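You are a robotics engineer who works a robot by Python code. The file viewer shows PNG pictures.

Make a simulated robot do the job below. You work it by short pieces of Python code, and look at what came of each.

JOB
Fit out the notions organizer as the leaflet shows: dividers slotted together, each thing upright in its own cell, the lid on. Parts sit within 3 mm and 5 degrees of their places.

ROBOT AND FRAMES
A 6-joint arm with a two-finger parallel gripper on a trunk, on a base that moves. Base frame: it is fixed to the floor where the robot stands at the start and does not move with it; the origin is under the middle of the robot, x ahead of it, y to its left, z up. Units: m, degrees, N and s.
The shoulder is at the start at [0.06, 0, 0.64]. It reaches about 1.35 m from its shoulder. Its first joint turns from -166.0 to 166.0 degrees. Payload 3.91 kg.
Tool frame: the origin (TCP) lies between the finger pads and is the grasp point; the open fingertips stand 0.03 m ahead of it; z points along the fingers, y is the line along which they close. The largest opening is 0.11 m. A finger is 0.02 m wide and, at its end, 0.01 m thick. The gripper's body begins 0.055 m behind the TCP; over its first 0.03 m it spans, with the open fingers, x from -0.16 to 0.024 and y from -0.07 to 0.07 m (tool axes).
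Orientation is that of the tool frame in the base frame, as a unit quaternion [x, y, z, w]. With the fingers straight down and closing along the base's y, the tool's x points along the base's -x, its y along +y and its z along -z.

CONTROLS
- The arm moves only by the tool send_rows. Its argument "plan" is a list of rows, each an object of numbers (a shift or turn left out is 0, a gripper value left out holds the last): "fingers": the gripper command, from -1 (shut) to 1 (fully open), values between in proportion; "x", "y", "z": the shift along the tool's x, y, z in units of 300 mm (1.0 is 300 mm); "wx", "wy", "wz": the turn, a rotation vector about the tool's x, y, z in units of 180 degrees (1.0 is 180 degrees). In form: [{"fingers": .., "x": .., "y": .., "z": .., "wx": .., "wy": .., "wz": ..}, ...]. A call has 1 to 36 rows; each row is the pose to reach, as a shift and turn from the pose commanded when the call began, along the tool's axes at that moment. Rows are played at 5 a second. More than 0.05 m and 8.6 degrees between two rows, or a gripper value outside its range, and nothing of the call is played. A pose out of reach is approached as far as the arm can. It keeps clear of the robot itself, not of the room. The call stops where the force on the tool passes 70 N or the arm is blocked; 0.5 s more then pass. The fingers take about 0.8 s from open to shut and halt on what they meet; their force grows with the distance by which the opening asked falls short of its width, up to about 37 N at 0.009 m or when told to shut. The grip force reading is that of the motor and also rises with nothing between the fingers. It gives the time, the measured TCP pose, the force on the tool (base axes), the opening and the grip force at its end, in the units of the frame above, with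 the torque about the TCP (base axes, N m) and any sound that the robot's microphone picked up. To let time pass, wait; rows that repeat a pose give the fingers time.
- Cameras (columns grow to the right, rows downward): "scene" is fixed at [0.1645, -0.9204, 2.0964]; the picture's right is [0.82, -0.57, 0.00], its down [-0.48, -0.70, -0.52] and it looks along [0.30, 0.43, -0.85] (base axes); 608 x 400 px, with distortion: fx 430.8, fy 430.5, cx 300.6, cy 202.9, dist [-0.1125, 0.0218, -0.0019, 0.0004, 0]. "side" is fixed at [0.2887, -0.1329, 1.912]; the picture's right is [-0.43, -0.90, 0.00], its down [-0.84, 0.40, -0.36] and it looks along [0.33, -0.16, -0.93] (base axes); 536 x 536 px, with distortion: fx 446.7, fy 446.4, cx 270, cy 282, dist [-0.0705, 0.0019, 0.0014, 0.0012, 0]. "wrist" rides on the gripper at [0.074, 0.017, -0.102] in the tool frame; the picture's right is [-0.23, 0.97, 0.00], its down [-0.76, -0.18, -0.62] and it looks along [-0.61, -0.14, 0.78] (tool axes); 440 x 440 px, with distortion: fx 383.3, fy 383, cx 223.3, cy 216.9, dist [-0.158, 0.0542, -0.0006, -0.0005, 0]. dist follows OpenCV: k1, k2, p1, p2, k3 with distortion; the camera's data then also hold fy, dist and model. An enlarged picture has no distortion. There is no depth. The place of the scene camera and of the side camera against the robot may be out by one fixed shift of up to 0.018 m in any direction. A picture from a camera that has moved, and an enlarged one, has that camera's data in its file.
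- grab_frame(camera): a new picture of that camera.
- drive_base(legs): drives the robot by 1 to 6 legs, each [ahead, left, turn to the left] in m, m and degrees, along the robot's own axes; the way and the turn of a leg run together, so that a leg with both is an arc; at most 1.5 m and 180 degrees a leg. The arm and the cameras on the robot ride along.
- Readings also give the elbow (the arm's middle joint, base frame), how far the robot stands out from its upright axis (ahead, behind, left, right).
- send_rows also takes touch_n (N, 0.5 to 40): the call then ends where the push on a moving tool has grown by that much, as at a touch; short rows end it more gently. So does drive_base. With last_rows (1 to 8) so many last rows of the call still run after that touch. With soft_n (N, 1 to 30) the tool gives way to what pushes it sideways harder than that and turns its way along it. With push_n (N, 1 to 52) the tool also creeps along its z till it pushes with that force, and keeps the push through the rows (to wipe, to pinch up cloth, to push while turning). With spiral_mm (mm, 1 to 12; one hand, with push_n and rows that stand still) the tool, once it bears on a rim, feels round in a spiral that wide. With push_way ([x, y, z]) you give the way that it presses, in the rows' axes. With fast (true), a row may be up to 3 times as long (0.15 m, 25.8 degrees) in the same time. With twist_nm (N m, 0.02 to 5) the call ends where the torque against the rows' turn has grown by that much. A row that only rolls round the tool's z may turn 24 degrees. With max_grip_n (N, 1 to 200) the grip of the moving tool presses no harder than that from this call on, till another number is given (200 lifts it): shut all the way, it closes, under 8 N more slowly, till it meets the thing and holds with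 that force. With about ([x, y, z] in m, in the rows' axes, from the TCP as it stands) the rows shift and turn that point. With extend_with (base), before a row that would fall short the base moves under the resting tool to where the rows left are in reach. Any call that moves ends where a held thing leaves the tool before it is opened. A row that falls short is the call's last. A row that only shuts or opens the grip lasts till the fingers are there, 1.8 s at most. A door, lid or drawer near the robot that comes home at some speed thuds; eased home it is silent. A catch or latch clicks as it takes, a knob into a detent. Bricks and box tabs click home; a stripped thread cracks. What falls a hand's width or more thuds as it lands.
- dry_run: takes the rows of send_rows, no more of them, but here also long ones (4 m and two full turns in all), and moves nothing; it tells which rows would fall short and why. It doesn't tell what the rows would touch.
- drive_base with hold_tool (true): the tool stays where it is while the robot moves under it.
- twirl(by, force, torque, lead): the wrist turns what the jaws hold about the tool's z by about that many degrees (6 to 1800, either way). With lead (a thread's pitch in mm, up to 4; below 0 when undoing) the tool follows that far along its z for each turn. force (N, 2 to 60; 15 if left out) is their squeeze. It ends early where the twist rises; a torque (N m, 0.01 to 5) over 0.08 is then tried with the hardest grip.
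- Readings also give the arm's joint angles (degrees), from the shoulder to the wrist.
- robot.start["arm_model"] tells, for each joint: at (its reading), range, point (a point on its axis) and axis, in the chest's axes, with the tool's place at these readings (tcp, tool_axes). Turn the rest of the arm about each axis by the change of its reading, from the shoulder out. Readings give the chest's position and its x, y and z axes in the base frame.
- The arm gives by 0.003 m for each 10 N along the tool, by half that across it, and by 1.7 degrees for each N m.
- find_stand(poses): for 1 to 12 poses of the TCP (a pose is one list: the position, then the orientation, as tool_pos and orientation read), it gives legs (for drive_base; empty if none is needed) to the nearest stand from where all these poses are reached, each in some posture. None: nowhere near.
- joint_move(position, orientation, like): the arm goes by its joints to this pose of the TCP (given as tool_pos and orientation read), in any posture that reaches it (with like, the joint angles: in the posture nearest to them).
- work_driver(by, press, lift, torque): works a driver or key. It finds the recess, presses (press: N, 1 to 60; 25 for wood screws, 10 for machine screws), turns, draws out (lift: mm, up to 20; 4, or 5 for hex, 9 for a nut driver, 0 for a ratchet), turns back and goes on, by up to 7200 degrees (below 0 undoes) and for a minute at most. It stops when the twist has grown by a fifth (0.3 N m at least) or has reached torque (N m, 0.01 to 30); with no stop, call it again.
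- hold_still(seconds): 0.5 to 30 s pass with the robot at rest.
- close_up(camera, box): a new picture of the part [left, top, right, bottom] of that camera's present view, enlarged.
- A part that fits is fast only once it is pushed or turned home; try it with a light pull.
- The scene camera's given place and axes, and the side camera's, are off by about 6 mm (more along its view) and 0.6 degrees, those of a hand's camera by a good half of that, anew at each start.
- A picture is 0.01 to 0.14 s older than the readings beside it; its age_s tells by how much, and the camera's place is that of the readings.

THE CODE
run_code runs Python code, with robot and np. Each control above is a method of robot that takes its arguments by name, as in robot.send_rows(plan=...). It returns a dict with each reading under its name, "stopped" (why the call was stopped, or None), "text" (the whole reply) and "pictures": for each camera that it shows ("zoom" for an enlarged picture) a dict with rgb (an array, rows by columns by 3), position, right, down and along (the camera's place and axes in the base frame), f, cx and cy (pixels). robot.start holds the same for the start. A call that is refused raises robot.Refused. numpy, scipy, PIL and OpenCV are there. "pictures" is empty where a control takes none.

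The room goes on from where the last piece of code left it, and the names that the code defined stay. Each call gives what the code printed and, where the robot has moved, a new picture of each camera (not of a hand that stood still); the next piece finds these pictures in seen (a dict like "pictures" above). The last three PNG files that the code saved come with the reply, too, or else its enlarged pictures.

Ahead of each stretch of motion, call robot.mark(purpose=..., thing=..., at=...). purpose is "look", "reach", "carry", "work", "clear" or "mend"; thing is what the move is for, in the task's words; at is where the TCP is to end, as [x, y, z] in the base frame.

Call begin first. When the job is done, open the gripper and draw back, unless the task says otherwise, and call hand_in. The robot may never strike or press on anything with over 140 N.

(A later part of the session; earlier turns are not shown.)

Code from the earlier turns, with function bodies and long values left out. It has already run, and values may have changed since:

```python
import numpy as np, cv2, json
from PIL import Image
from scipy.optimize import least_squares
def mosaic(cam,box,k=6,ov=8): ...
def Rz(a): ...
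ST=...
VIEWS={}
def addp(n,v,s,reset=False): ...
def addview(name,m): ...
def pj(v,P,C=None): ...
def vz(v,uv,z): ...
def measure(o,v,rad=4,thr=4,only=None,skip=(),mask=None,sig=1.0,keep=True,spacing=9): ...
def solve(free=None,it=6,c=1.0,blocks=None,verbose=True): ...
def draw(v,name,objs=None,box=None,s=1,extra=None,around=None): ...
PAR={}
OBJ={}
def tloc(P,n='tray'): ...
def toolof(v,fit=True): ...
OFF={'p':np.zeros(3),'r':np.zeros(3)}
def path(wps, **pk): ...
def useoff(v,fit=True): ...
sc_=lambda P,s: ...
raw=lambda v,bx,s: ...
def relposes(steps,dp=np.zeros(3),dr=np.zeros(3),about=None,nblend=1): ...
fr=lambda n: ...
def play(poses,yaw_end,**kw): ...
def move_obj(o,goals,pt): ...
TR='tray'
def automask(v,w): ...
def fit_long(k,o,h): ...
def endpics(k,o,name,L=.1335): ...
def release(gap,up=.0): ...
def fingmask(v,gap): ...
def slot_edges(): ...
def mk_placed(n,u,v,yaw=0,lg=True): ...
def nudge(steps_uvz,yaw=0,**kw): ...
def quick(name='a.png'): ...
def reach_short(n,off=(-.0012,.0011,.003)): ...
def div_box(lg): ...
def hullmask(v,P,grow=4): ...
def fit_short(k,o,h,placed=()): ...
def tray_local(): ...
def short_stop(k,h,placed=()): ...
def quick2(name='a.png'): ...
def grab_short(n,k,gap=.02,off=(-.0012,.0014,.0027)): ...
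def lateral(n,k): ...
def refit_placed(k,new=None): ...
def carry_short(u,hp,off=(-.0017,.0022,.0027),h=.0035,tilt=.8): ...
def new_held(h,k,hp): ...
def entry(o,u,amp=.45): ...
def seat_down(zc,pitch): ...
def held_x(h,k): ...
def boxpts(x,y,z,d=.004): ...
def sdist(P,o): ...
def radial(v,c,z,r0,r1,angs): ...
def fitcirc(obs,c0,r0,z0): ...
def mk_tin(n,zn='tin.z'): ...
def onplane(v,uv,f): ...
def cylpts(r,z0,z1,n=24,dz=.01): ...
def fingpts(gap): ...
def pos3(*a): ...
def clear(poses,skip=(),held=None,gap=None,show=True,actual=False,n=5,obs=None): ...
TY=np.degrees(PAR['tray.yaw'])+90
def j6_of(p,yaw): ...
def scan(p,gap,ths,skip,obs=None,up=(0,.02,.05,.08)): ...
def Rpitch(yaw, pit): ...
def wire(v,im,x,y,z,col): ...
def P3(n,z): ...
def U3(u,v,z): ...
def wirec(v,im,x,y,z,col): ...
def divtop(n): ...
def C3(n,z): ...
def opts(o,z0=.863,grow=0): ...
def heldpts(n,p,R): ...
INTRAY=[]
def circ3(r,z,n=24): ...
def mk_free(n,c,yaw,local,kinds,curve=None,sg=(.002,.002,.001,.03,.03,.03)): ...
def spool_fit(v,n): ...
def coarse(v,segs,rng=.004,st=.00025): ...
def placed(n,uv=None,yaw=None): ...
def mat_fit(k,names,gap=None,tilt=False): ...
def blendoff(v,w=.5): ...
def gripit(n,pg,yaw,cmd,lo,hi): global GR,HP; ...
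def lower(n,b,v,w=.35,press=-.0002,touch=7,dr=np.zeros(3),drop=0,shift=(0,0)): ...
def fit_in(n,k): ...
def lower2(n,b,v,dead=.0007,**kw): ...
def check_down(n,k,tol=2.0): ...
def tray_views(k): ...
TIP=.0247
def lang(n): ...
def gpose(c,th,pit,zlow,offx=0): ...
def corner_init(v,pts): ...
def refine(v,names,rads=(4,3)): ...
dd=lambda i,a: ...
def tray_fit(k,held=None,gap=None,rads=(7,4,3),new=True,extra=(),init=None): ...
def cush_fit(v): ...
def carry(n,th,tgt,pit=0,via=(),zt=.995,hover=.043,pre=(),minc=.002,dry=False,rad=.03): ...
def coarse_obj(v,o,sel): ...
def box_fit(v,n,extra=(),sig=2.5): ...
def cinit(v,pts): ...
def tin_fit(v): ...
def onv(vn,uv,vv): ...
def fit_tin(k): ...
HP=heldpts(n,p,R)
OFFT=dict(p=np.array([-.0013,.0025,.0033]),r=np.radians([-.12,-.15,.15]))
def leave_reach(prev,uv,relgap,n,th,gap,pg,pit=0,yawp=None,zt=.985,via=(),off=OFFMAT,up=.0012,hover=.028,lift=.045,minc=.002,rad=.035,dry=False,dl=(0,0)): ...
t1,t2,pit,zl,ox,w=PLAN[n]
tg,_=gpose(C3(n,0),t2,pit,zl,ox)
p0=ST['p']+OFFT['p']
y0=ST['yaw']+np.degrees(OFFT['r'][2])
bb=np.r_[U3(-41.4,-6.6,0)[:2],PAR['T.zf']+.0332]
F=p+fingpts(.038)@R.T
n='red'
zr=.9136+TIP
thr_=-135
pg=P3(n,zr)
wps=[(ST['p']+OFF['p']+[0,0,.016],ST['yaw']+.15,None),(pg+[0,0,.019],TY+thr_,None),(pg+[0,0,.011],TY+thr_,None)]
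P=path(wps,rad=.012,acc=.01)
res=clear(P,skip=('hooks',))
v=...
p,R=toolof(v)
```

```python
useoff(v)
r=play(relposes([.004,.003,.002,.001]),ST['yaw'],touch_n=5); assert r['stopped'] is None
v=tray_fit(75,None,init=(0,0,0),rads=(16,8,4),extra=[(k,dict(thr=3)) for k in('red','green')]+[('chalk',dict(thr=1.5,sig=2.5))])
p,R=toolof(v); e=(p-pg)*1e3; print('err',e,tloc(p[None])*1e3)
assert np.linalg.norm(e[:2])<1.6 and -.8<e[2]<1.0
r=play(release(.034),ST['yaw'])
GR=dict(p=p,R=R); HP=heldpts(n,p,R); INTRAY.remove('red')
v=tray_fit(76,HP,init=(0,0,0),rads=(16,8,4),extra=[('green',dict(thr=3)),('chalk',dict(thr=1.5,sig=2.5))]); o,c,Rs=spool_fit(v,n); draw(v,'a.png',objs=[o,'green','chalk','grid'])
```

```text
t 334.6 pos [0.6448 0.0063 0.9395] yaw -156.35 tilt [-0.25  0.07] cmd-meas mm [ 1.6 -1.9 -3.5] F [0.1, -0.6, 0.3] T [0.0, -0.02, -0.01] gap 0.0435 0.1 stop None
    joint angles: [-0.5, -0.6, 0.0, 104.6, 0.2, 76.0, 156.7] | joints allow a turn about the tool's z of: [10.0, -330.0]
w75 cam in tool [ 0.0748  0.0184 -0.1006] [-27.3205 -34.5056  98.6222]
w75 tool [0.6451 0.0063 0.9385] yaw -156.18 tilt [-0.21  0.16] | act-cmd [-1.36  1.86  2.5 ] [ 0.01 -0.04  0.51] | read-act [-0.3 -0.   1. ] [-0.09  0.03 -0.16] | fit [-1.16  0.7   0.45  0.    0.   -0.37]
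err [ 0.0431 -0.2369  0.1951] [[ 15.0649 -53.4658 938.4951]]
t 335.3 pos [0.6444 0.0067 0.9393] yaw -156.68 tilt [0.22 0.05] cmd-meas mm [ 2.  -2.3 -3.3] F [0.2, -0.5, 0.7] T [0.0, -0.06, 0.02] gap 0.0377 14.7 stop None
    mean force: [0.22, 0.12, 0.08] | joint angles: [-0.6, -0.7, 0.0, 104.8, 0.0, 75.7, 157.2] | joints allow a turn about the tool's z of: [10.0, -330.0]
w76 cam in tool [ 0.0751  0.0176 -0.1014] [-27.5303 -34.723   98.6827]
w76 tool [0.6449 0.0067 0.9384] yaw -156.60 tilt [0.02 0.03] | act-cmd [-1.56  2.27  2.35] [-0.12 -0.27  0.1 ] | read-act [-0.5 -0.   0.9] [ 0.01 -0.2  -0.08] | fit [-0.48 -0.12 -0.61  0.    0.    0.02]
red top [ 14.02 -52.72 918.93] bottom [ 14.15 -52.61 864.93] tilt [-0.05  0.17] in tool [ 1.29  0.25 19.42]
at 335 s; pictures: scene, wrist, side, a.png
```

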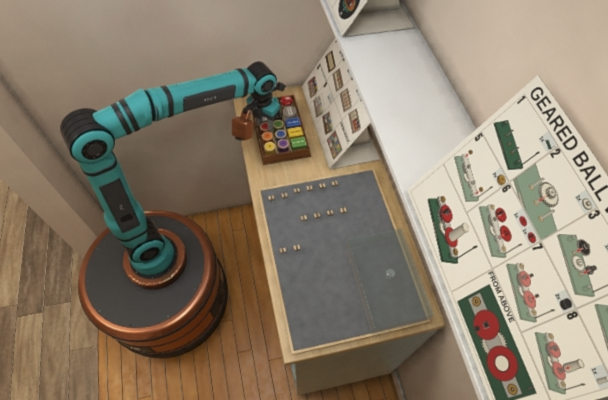

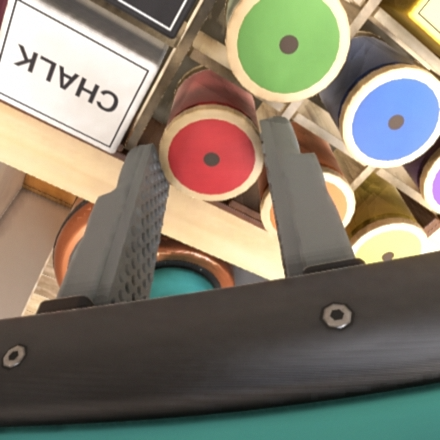

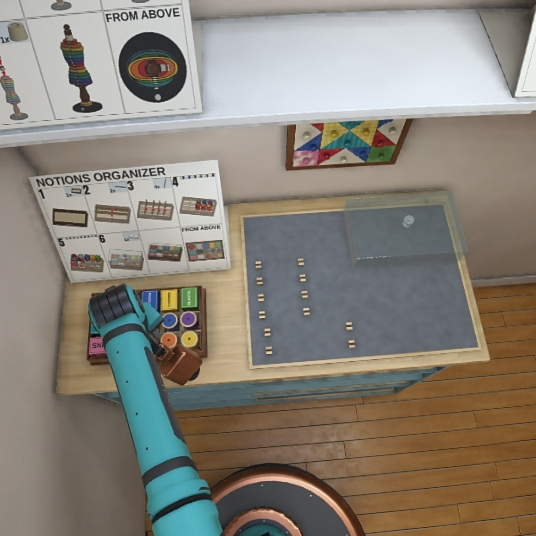

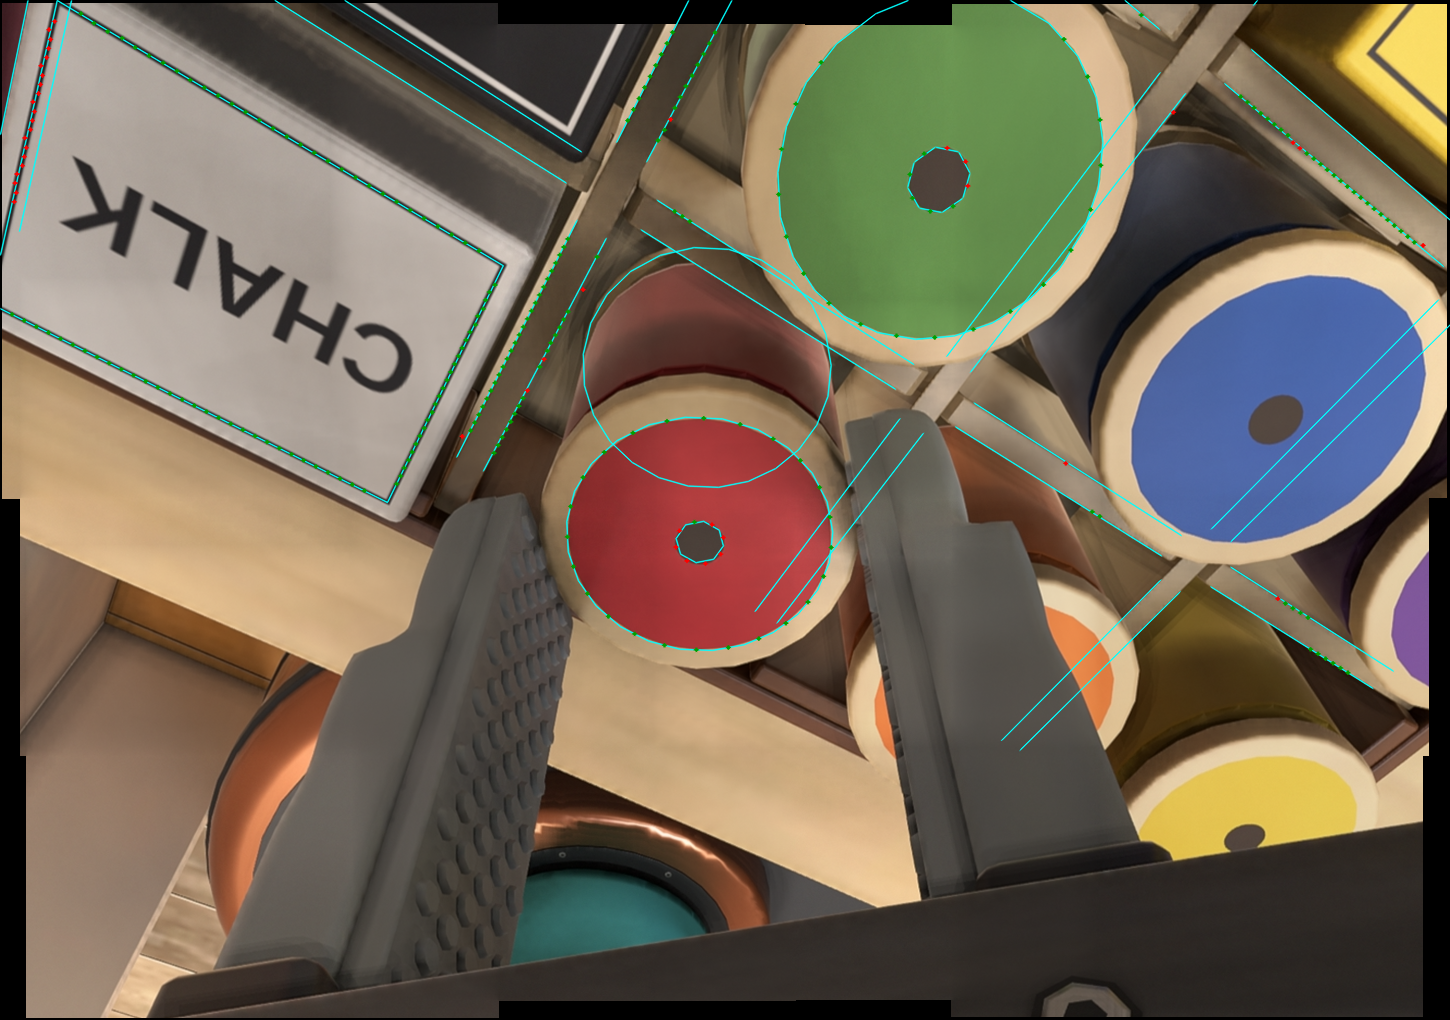

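```python
robot.mark(purpose='mend',thing='red spool',at=[float(x) for x in C3(n,zr)])
r=nudge([(0,0,.0018),(-.0012,-.0003,.0025),(-.0023,-.0006,.0022),(-.0023,-.0006,.001),(-.0023,-.0006,-.0002)])
v=tray_fit(77,HP,init=(0,0,0),rads=(16,8,4),extra=[('green',dict(thr=3)),('chalk',dict(thr=1.5,sig=2.5))]); o,c,Rs=spool_fit(v,n); draw(v,'a.png',objs=[o,'green','chalk','grid'])
p,R=toolof(v); print(tloc(p[None])*1e3)
for g in(.038,.042,.0435): clear([(p+[0,0,h],R,g) for h in(0,.002,.004)],skip=(n,),actual=True,n=3)
```

```text
t 336.8 pos [0.6448 0.0088 0.9374] yaw -156.57 tilt [0.11 0.02] cmd-meas mm [ 1.9 -2.  -1.6] F [0.4, -0.9, 0.0] T [0.03, -0.04, -0.01] gap 0.0377 14.9 stop None
    joint angles: [-0.8, -0.7, 0.0, 104.7, 0.0, 75.8, 157.4] | joints allow a turn about the tool's z of: [10.0, -330.0]
w77 cam in tool [ 0.0751  0.0176 -0.1029] [-27.4126 -34.6486  98.84  ]
w77 tool [0.6454 0.009  0.9382] yaw -156.54 tilt [0.04 0.03] | act-cmd [-1.28  2.21  2.4 ] [-0.12 -0.29  0.15] | read-act [-0.6 -0.2 -0.8] [-0.   -0.07 -0.03] | fit [-0.56 -0.03 -0.25  0.    0.    1.4 ]
red top [ 11.67 -53.03 918.78] bottom [ 11.77 -52.89 864.78] tilt [-0.1   0.15] in tool [ 1.28  0.25 19.42]
[[ 12.4157 -54.1218 938.1994]]
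clearance mm: [('chalk', 1.0, 0), ('green', 4.0, 0), ('orange', 5.1, 0)]
clearance mm: [('chalk', 0.5, 0), ('green', 3.6, 0), ('orange', 4.9, 0)]
clearance mm: [('chalk', 0.5, 0), ('green', 3.5, 0), ('orange', 4.8, 0)]
at 337 s; pictures: scene, wrist, side, a.png
```

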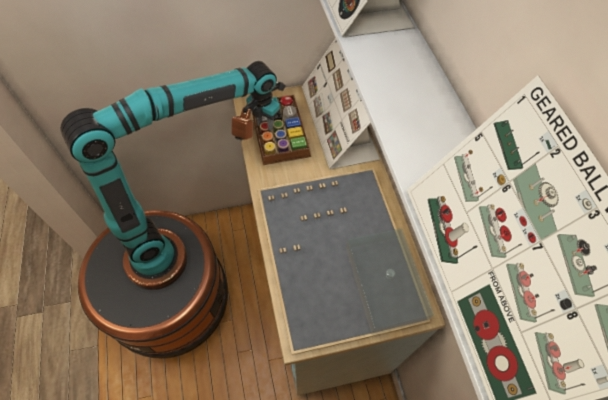

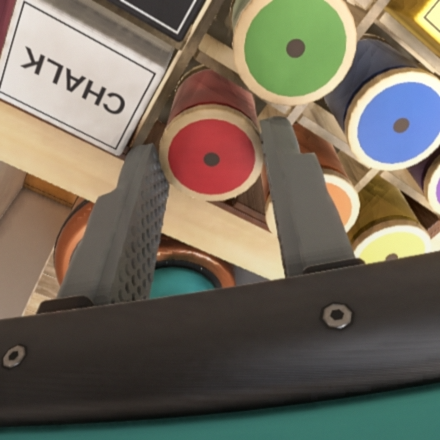

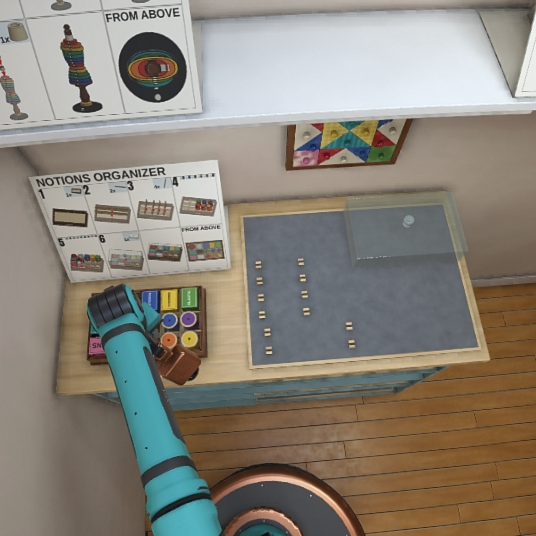

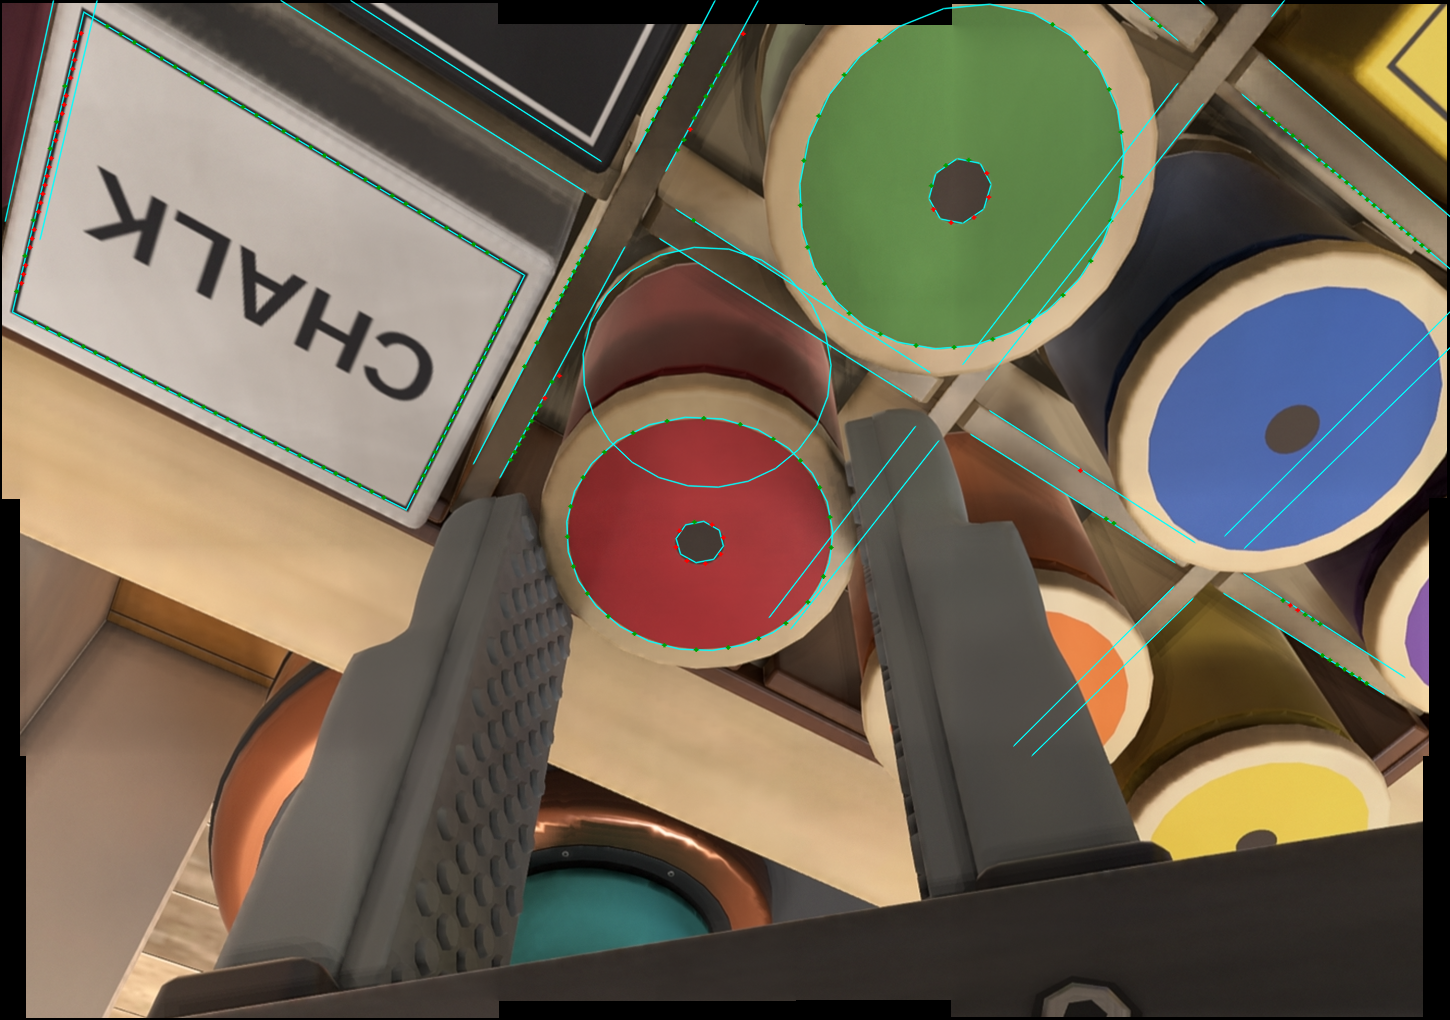

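```python
addview('sL',mosaic('side',[335,180,480,275],6)); addview('cL',mosaic('scene',[340,215,445,345],6))
for vv,fn in(('sL','a.png'),('cL','b.png')):
    im=VIEWS[vv]['rgb'].astype(np.float32); g=np.clip((im-60)*1.9,0,255).astype(np.uint8); print(im.shape)
    Image.fromarray(cv2.resize(g,None,fx=1.6,fy=1.6,interpolation=cv2.INTER_CUBIC)).save(fn)
```

```text
(591, 893, 3)
(804, 665, 3)
at 337 s; pictures: a.png, b.png
```

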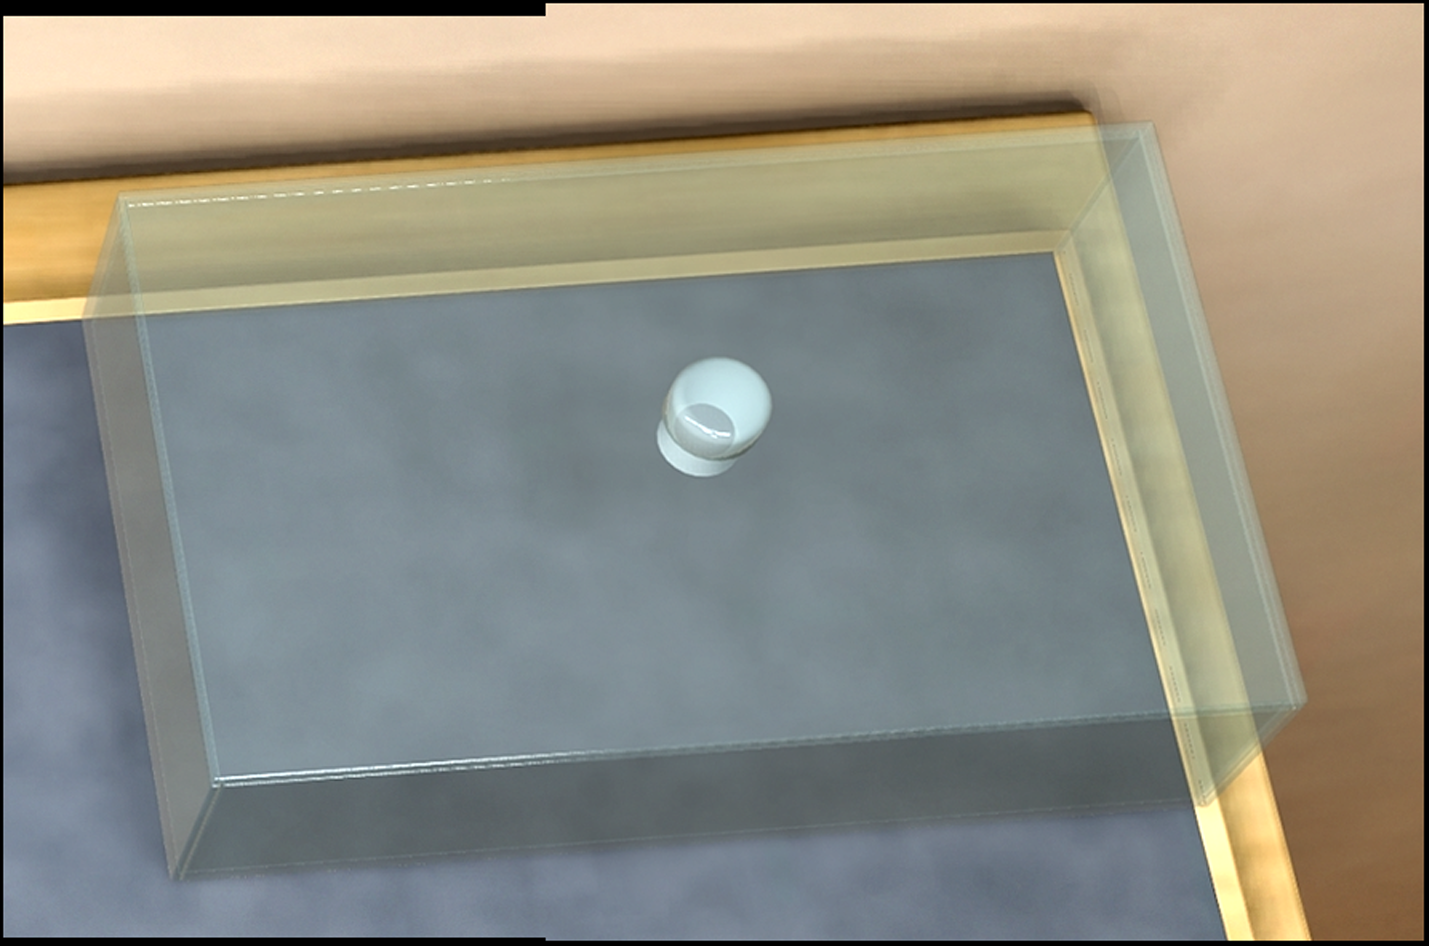

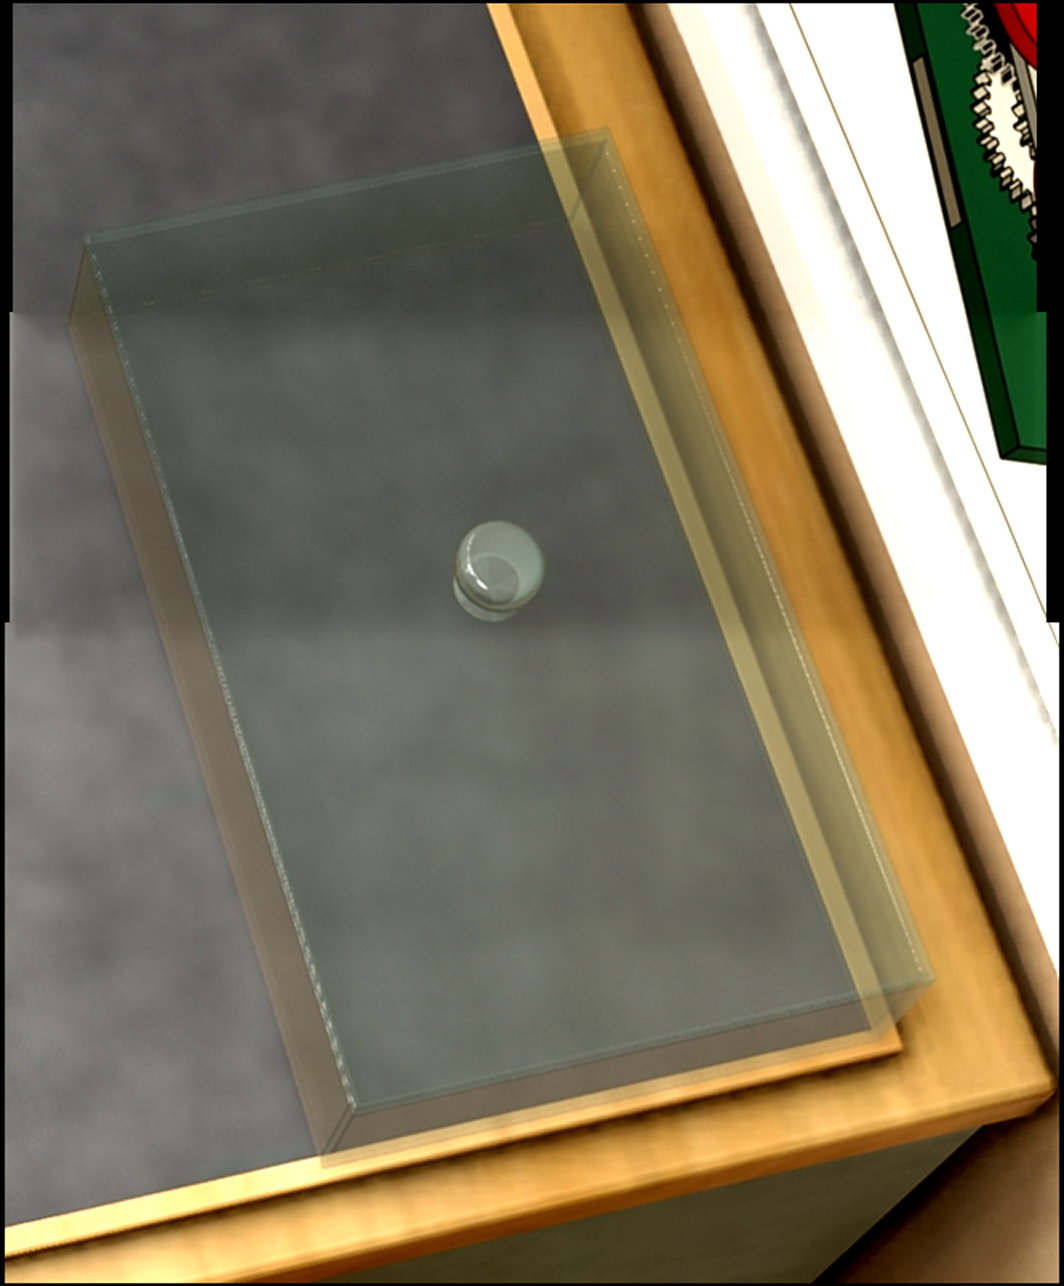

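```python
for k,val,s in(('x',.6436,.02),('y',-.6922,.02),('yaw',PAR[TR+'.yaw'],.1),('A',.1425,.01),('B',.0885,.01),('z',.926,.01),('zb',.863,.0002)): addp('lid.'+k,val,s,True)
def lid_local():
    A,B,h=PAR['lid.A'],PAR['lid.B'],PAR['lid.z']-PAR['lid.zb']; C=np.array([[-A,-B],[A,-B],[A,B],[-A,B]])
    T=[[np.r_[C[i],0],np.r_[C[(i+1)%4],0]] for i in range(4)]; Bo=[[np.r_[C[i],-h],np.r_[C[(i+1)%4],-h]] for i in range(4)]; V=[[np.r_[C[i],0],np.r_[C[i],-h]] for i in range(4)]
    return np.array(T+Bo+V)   # top F,R,B,L ; bottom F,R,B,L ; upright FL,FR,BR,BL
OBJ['lid']=dict(fn=lambda:lid_local()@Rz(np.degrees(PAR['lid.yaw'])).T+[PAR['lid.x'],PAR['lid.y'],PAR['lid.z']],kinds=[0]*12,pars=['lid.'+k for k in('x','y','yaw','A','B','z','zb')])
pts={'sL':[(3,(120,193)),(2,(1154,123)),(1,(1307,703)),(7,(82,318)),(4,(170,880)),(5,(1207,809))],'cL':[(0,(87,236)),(3,(607,127)),(2,(934,978)),(4,(68,325)),(5,(323,1166))]}
keys=['lid.'+k for k in('x','y','yaw','A','B','z')]
def f(x):
    for k,a in zip(keys,x): PAR[k]=a
    S=OBJ['lid']['fn']()[:,0]
    return np.concatenate([(pj(vv,S[[i for i,u in L]])-(np.array([u for i,u in L])+.5)/1.6+.5).ravel() for vv,L in pts.items()])
s=least_squares(f,[PAR[k] for k in keys],x_scale=.001); f(s.x); print(s.x,s.fun.round(1))
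for rad in(3,2):
    measure('lid','sL',rad=rad,thr=.8,only=[1,2,7,11,9]); measure('lid','cL',rad=rad,thr=.8,only=[2,3,4,5,8,10]); solve(free=keys,verbose=False)
print({k:round(PAR[k],5) for k in keys},'yaw vs tray',np.degrees(PAR['lid.yaw']-PAR[TR+'.yaw']),tloc(np.array([[PAR['lid.x'],PAR['lid.y'],0]])))
draw('sL','a.png',objs=['lid'],s=1.6); draw('cL','b.png',objs=['lid'],s=1.6)
k1=raw('sL',[400,205,500,310],8); k2=raw('cL',[265,305,365,410],8)
```

```text
[ 0.6433 -0.6919 -1.9449  0.141   0.0871  0.9282] [ 0.5 -0.  -0.7  0.2 -0.2 -0.4  1.4 -0.4  1.4  0.1 -0.3 -1.7 -1.2 -1.7 -0.1  0.8  0.2  0.3 -0.8 -2.8 -0.8  1. ]
{'lid.x': np.float64(0.64369), 'lid.y': np.float64(-0.6919), 'lid.yaw': np.float64(-1.94501), 'lid.A': np.float64(0.14153), 'lid.B': np.float64(0.08742), 'lid.z': np.float64(0.92742)} yaw vs tray 0.10450294048659335 [[0.665  0.2017 0.    ]]
at 337 s; pictures: a.png, b.png
```

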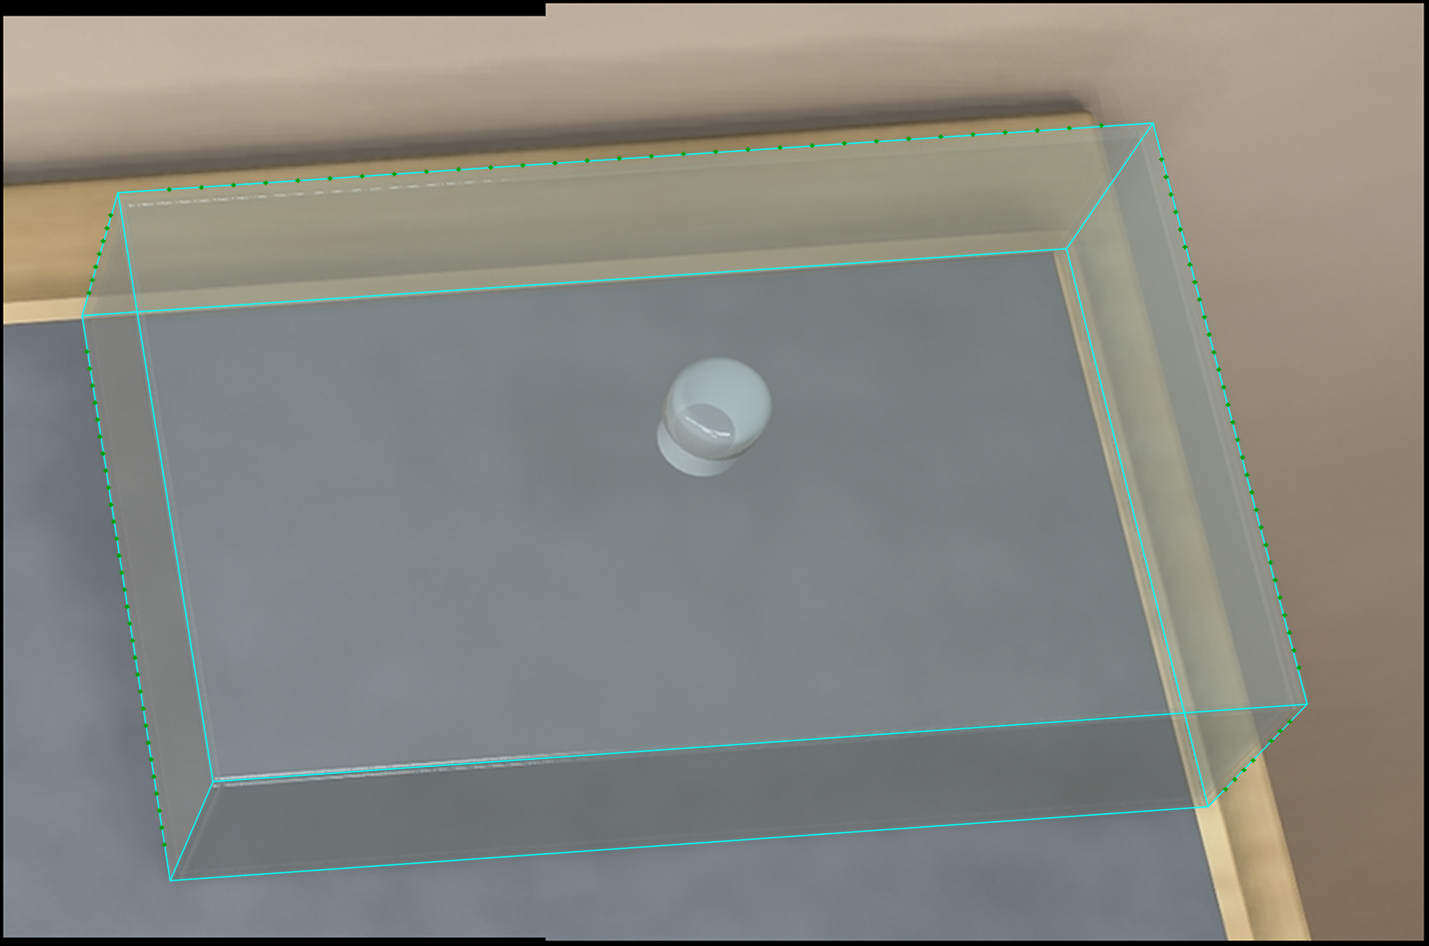

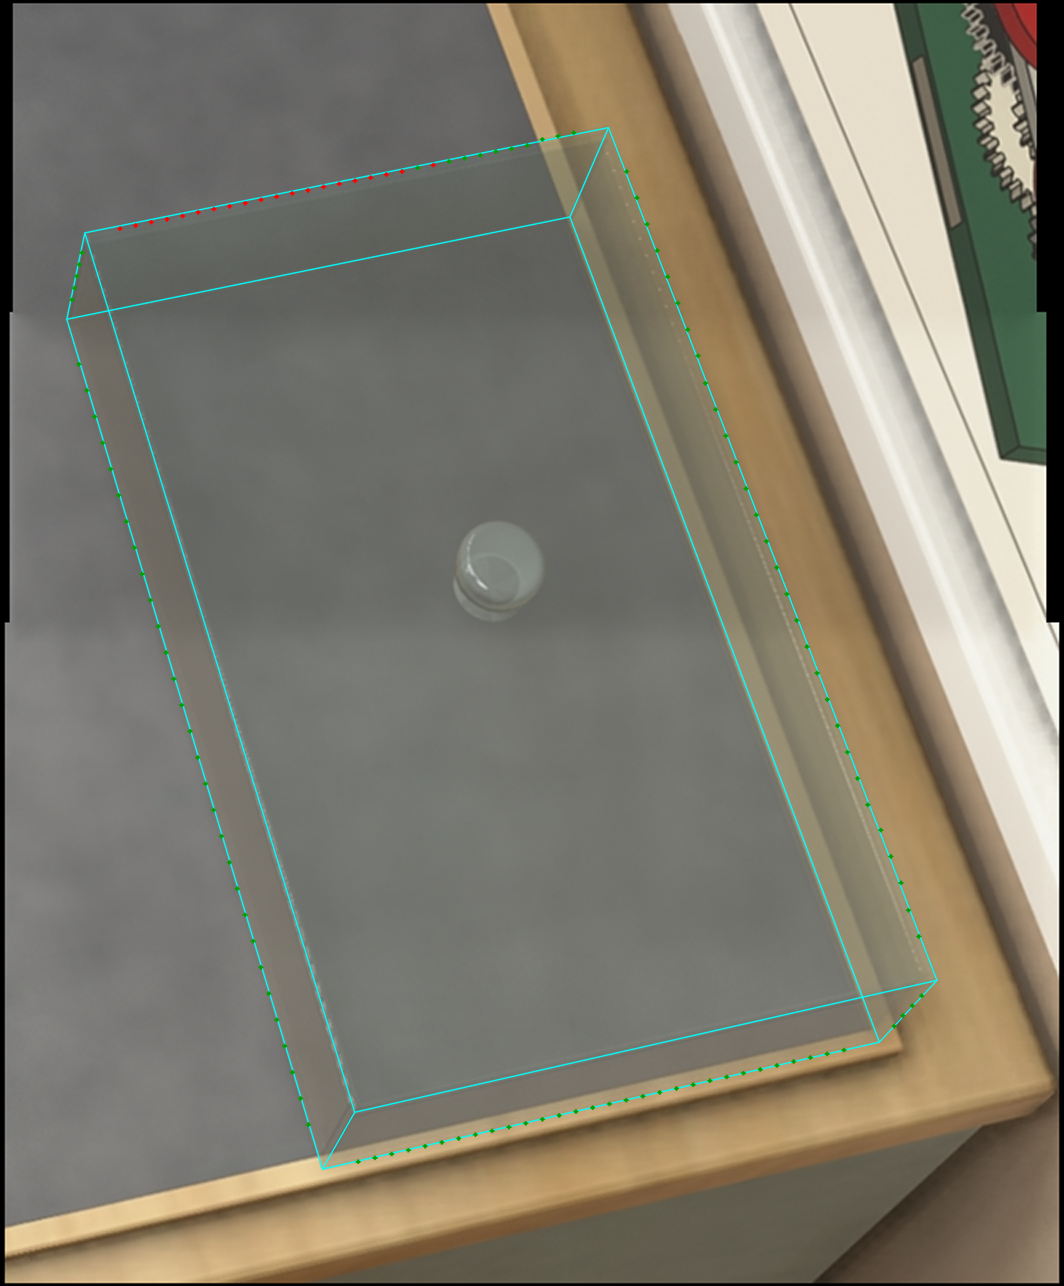

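```python
z=mosaic('side',[105,240,190,278],6); Image.fromarray(z['rgb']).resize((z['rgb'].shape[1]*2,z['rgb'].shape[0]*2),Image.LANCZOS).save('c.png')
im=VIEWS['w52']['rgb'][560:960,480:1450]; Image.fromarray(im[::-1,::-1].copy()).resize((1455,600),Image.LANCZOS).save('a.png')
f=lambda vv,b:cv2.resize(np.clip((VIEWS[vv]['rgb'][b[1]:b[3],b[0]:b[2]].astype(np.float32)-80)*2.2,0,255).astype(np.uint8),None,fx=7,fy=7,interpolation=cv2.INTER_CUBIC)
Image.fromarray(np.hstack([f('sL',[400,210,500,310]),f('cL',[262,308,362,408])])).save('b.png')
print([k for k in VIEWS if k[0]=='w'][:6])
```

```text
['w0', 'w1', 'w2', 'w3', 'w4', 'w5']
at 337 s; pictures: c.png, a.png, b.png
```

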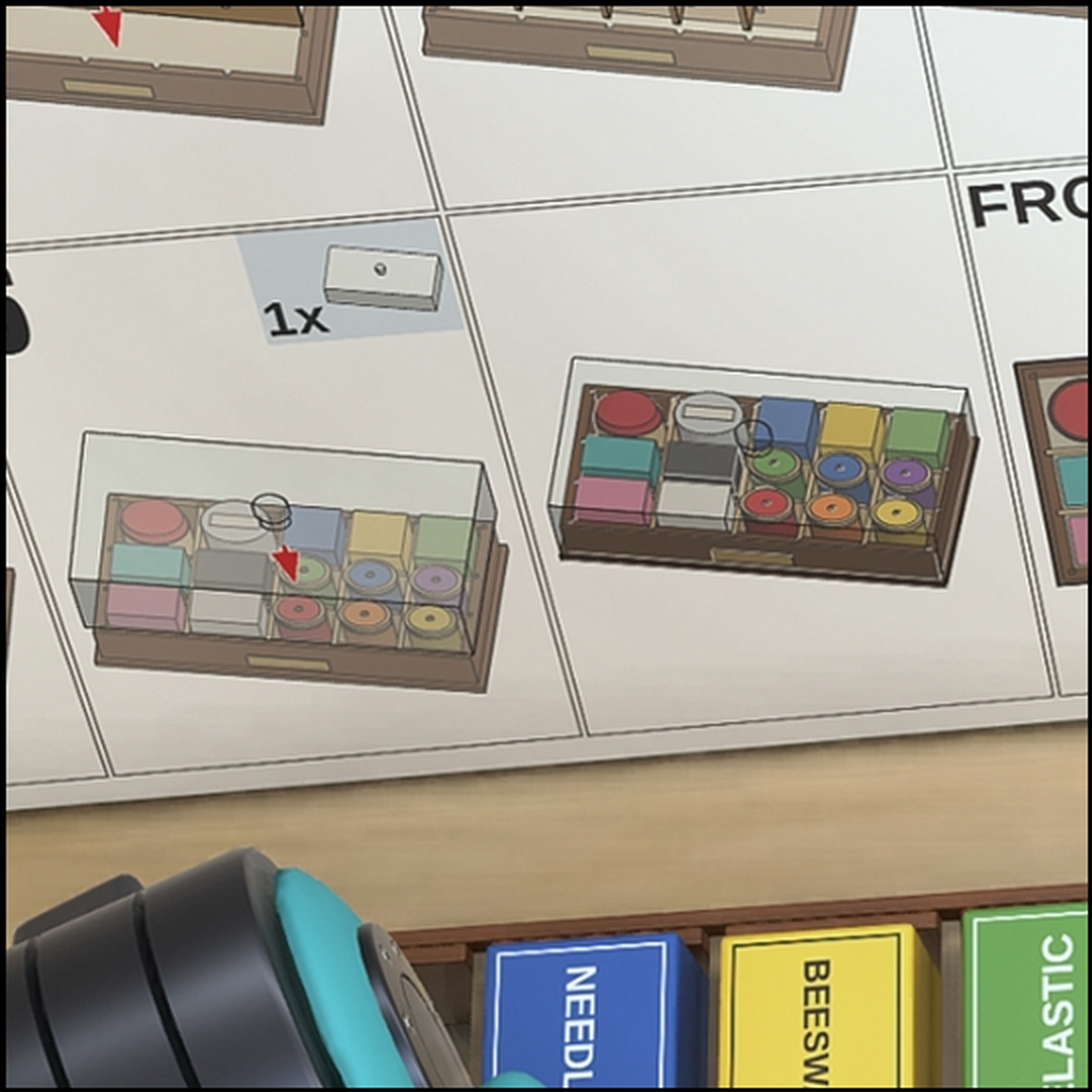

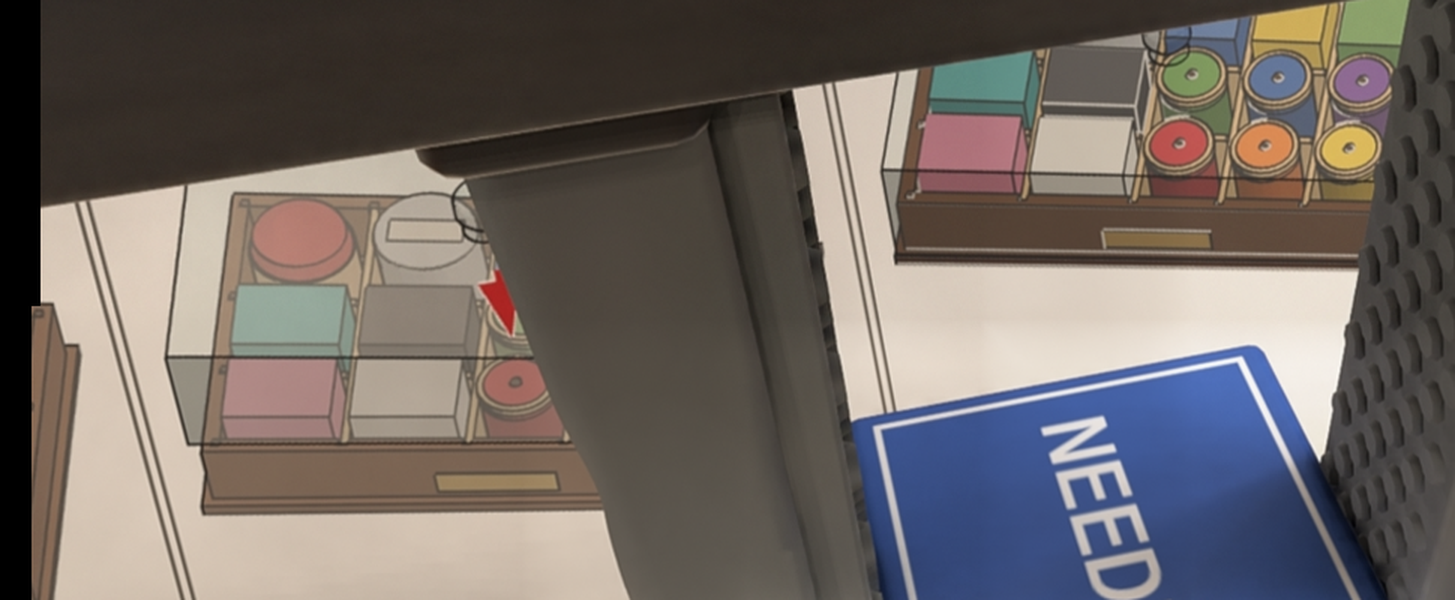

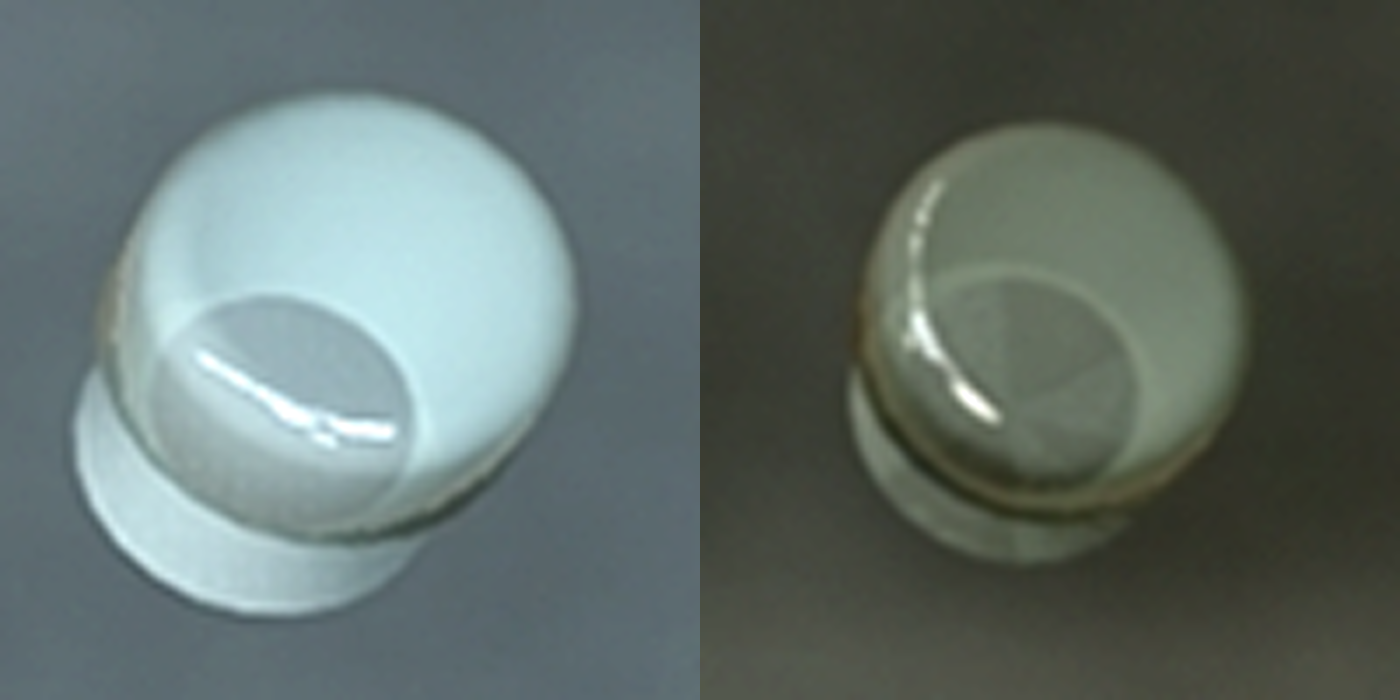

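```python
def lloc(P): return (np.atleast_2d(P)-[PAR['lid.x'],PAR['lid.y'],0])@Rz(np.degrees(PAR['lid.yaw']))
def lwor(q): return np.atleast_2d(q)@Rz(np.degrees(PAR['lid.yaw'])).T+[PAR['lid.x'],PAR['lid.y'],0]
import matplotlib; matplotlib.use('Agg')
import matplotlib.pyplot as plt
fig,ax=plt.subplots(3,2,figsize=(14,11))
def prof(vv,a,z,rng,others,axis):
    im=VIEWS[vv]['rgb'].astype(np.float32); xs=np.arange(*rng,.00005); acc=0
    for o_ in others:
        q=np.stack([xs,0*xs+o_,0*xs+z],1) if axis==0 else np.stack([0*xs+o_,xs,0*xs+z],1)
        U=pj(vv,lwor(q)).astype(np.float32); acc=acc+cv2.remap(im,U[None,:,0],U[None,:,1],cv2.INTER_LINEAR)[0]
    acc/=len(others)
    for j,cn in enumerate('rgb'): a.plot(xs*1e3,acc[:,j],cn)
    a.set_title(f'{vv} z={z} axis {axis}'); a.grid(); a.xaxis.set_major_locator(plt.MultipleLocator(1))
prof('w71',ax[0,0],.863,(-.146,-.133),np.arange(.0,.02,.001)-.005,0)
prof('w57',ax[0,1],.863,(-.146,-.133),np.arange(.05,.07,.001),0)
prof('w51',ax[1,0],.863,(-.092,-.079),np.arange(-.11,-.08,.001),1)
prof('w54',ax[1,1],.863,(-.092,-.079),np.arange(.03,.06,.001),1)
prof('sL',ax[2,0],.863,(-.146,-.133),np.arange(-.06,.06,.002),0)
prof('cL',ax[2,1],.863,(-.092,-.079),np.arange(-.1,.1,.002),1)
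plt.tight_layout(); plt.savefig('a.png',dpi=90)
im=VIEWS['w57']['rgb'][330:760,1050:1450].astype(np.float32); Image.fromarray(cv2.resize(np.clip((im-100)*2.5,0,255).astype(np.uint8),None,fx=2.5,fy=2.5,interpolation=cv2.INTER_CUBIC)).save('b.png')
# knob outline points from the enlarged pair
def kp(vv,pts,x0,y0,dx=0): return [((x-dx+.5)/7-.5+x0,(y+.5)/7-.5+y0) for x,y in pts]
base={'sL':kp('sL',[(74,430),(95,515),(160,585),(280,617),(370,590),(415,552)],400,210),'cL':kp('cL',[(849,400),(865,470),(930,540),(1020,565),(1100,545)],262,308,700)}
for vv,U in base.items(): print(vv,[(np.hypot(*lloc(vz(vv,np.array(u),PAR['lid.z']))[0,:2])*1e3).round(1) for u in U])
far={'sL':kp('sL',[(170,165),(260,105),(350,90),(470,130),(550,210),(578,300)],400,210),'cL':kp('cL',[(900,190),(970,137),(1050,120),(1150,160),(1220,235),(1248,320)],262,308,700)}
near={'sL':kp('sL',[(97,330),(125,430),(210,510),(330,547),(430,530),(520,440)],400,210),'cL':kp('cL',[(858,330),(885,420),(960,490),(1060,520),(1150,495),(1215,425)],262,308,700)}
for nm,D in(('far',far),('near',near)):
    for z_ in np.arange(.936,.954,.002):
        rr=np.array([np.hypot(*lloc(vz(vv,np.array(u),z_))[0,:2])*1e3 for vv,U in D.items() for u in U]); print(nm,round(z_,3),rr.round(1),rr.std().round(2))
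```

```text
Traceback (most recent call last):
  File "code146", line 3, in <module>
    import matplotlib; matplotlib.use('Agg')
    ^^^^^^^^^^^^^^^^^
ModuleNotFoundError: No module named 'matplotlib'
at 337 s; pictures: none, as the robot has not moved
```

```python
def prof(vv,z,rng,others,axis,W=700,H=300,f=None):
    f=f or lwor
    im=VIEWS[vv]['rgb'].astype(np.float32); xs=np.linspace(*rng,W); acc=0
    for o_ in others:
        q=np.stack([xs,0*xs+o_,0*xs+z],1) if axis==0 else np.stack([0*xs+o_,xs,0*xs+z],1)
        U=pj(vv,f(q)).astype(np.float32); acc=acc+cv2.remap(im,U[None,:,0],U[None,:,1],cv2.INTER_LINEAR)[0]
    acc/=len(others); out=np.full((H,W,3),255,np.uint8); lo,hi=acc.min()-1,acc.max()+1
    for mm in np.arange(np.ceil(rng[0]*1e3),rng[1]*1e3):
        x=int((mm*1e-3-rng[0])/(rng[1]-rng[0])*W); cv2.line(out,(x,0),(x,H),(210,210,210),1); cv2.putText(out,'%d'%mm,(x-16,H-4),0,.4,(0,0,0))
    for j,cn in enumerate([(255,0,0),(0,160,0),(0,0,255)]): cv2.polylines(out,[np.stack([np.arange(W),(H-20)*(1-(acc[:,j]-lo)/(hi-lo))],1).astype(np.int32)],False,cn,1)
    cv2.putText(out,f'{vv} z={z:.4f} ax{axis}',(5,15),0,.5,(0,0,0)); return out
T=[prof('w71',.863,(-.146,-.133),np.arange(-.02,.0,.001),0),prof('w57',.863,(-.146,-.133),np.arange(.05,.07,.001),0),prof('w51',.863,(-.092,-.079),np.arange(-.11,-.08,.001),1),
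   prof('w54',.863,(-.092,-.079),np.arange(.03,.06,.001),1),prof('sL',.863,(-.146,-.133),np.arange(-.06,.06,.002),0),prof('cL',.863,(-.092,-.079),np.arange(-.1,.1,.002),1)]
Image.fromarray(np.vstack([np.hstack(T[i:i+2]) for i in(0,2,4)])).save('a.png')
im=VIEWS['w57']['rgb'][330:760,1050:1450].astype(np.float32); Image.fromarray(cv2.resize(np.clip((im-100)*2.5,0,255).astype(np.uint8),None,fx=2.5,fy=2.5,interpolation=cv2.INTER_CUBIC)).save('b.png')
def kp(vv,pts,x0,y0,dx=0): return [((x-dx+.5)/7-.5+x0,(y+.5)/7-.5+y0) for x,y in pts]
base={'sL':kp('sL',[(74,430),(95,515),(160,585),(280,617),(370,590),(415,552)],400,210),'cL':kp('cL',[(849,400),(865,470),(930,540),(1020,565),(1100,545)],262,308,700)}
for vv,U in base.items(): print(vv,[float((np.hypot(*lloc(vz(vv,np.array(u),PAR['lid.z']))[0,:2])*1e3).round(1)) for u in U])
far={'sL':kp('sL',[(170,165),(260,105),(350,90),(470,130),(550,210),(578,300)],400,210),'cL':kp('cL',[(900,190),(970,137),(1050,120),(1150,160),(1220,235),(1248,320)],262,308,700)}
near={'sL':kp('sL',[(97,330),(125,430),(210,510),(330,547),(430,530),(520,440)],400,210),'cL':kp('cL',[(858,330),(885,420),(960,490),(1060,520),(1150,495),(1215,425)],262,308,700)}
for nm,D in(('far',far),('near',near)):
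    for z_ in np.arange(.938,.954,.002):
        rr=np.array([np.hypot(*lloc(vz(vv,np.array(u),z_))[0,:2])*1e3 for vv,U in D.items() for u in U]); print(nm,round(z_,3),rr.round(1),rr.std().round(2))
```

```text
sL [10.7, 10.4, 10.5, 10.4, 10.6, 10.9]
cL [11.0, 11.0, 11.0, 10.8, 10.8]
far 0.938 [15.7 18.5 20.2 20.6 19.7 17.8 14.8 16.5 17.8 17.4 16.4 15.2] 1.85
far 0.94 [15.  17.4 18.9 19.3 18.4 16.8 14.3 15.8 16.9 16.5 15.6 14.6] 1.58
far 0.942 [14.3 16.3 17.6 17.9 17.2 15.9 14.  15.1 16.  15.5 14.8 14. ] 1.3
far 0.944 [13.8 15.3 16.3 16.6 16.  15.  13.6 14.4 15.2 14.6 14.  13.5] 1.01
far 0.946 [13.4 14.3 15.1 15.2 14.8 14.1 13.4 13.8 14.3 13.7 13.2 13. ] 0.71
far 0.948 [13.  13.3 13.9 13.8 13.7 13.4 13.1 13.2 13.5 12.7 12.4 12.6] 0.44
far 0.95 [12.8 12.5 12.6 12.5 12.6 12.8 13.  12.6 12.6 11.8 11.7 12.3] 0.37
far 0.952 [12.8 11.7 11.5 11.1 11.5 12.2 12.9 12.1 11.8 10.9 11.  11.9] 0.62
far 0.954 [12.9 11.1 10.3  9.8 10.5 11.8 12.9 11.6 11.  10.  10.3 11.7] 1.0
near 0.938 [12.3 11.5 11.1 11.5 12.2 13.2 12.2 11.7 11.3 11.6 11.9 12.7] 0.59
near 0.94 [12.7 12.5 12.4 12.6 12.8 12.9 12.5 12.4 12.2 12.4 12.3 12.6] 0.2
near 0.942 [13.3 13.6 13.7 13.7 13.5 12.8 12.8 13.1 13.1 13.2 12.8 12.6] 0.36
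near 0.944 [13.9 14.7 14.9 14.9 14.3 12.8 13.2 13.8 14.  14.  13.3 12.6] 0.73
near 0.946 [14.6 15.8 16.2 16.  15.1 13.  13.7 14.6 14.8 14.8 13.8 12.7] 1.1
near 0.948 [15.4 17.  17.5 17.2 16.1 13.2 14.2 15.3 15.7 15.6 14.4 12.8] 1.43
near 0.95 [16.3 18.2 18.8 18.4 17.  13.6 14.7 16.1 16.6 16.4 15.  13.1] 1.75
near 0.952 [17.2 19.3 20.1 19.6 18.1 14.1 15.3 16.9 17.5 17.2 15.7 13.3] 2.04
near 0.954 [18.2 20.5 21.4 20.9 19.1 14.7 15.9 17.7 18.4 18.1 16.3 13.7] 2.32
at 337 s; pictures: a.png, b.png
```

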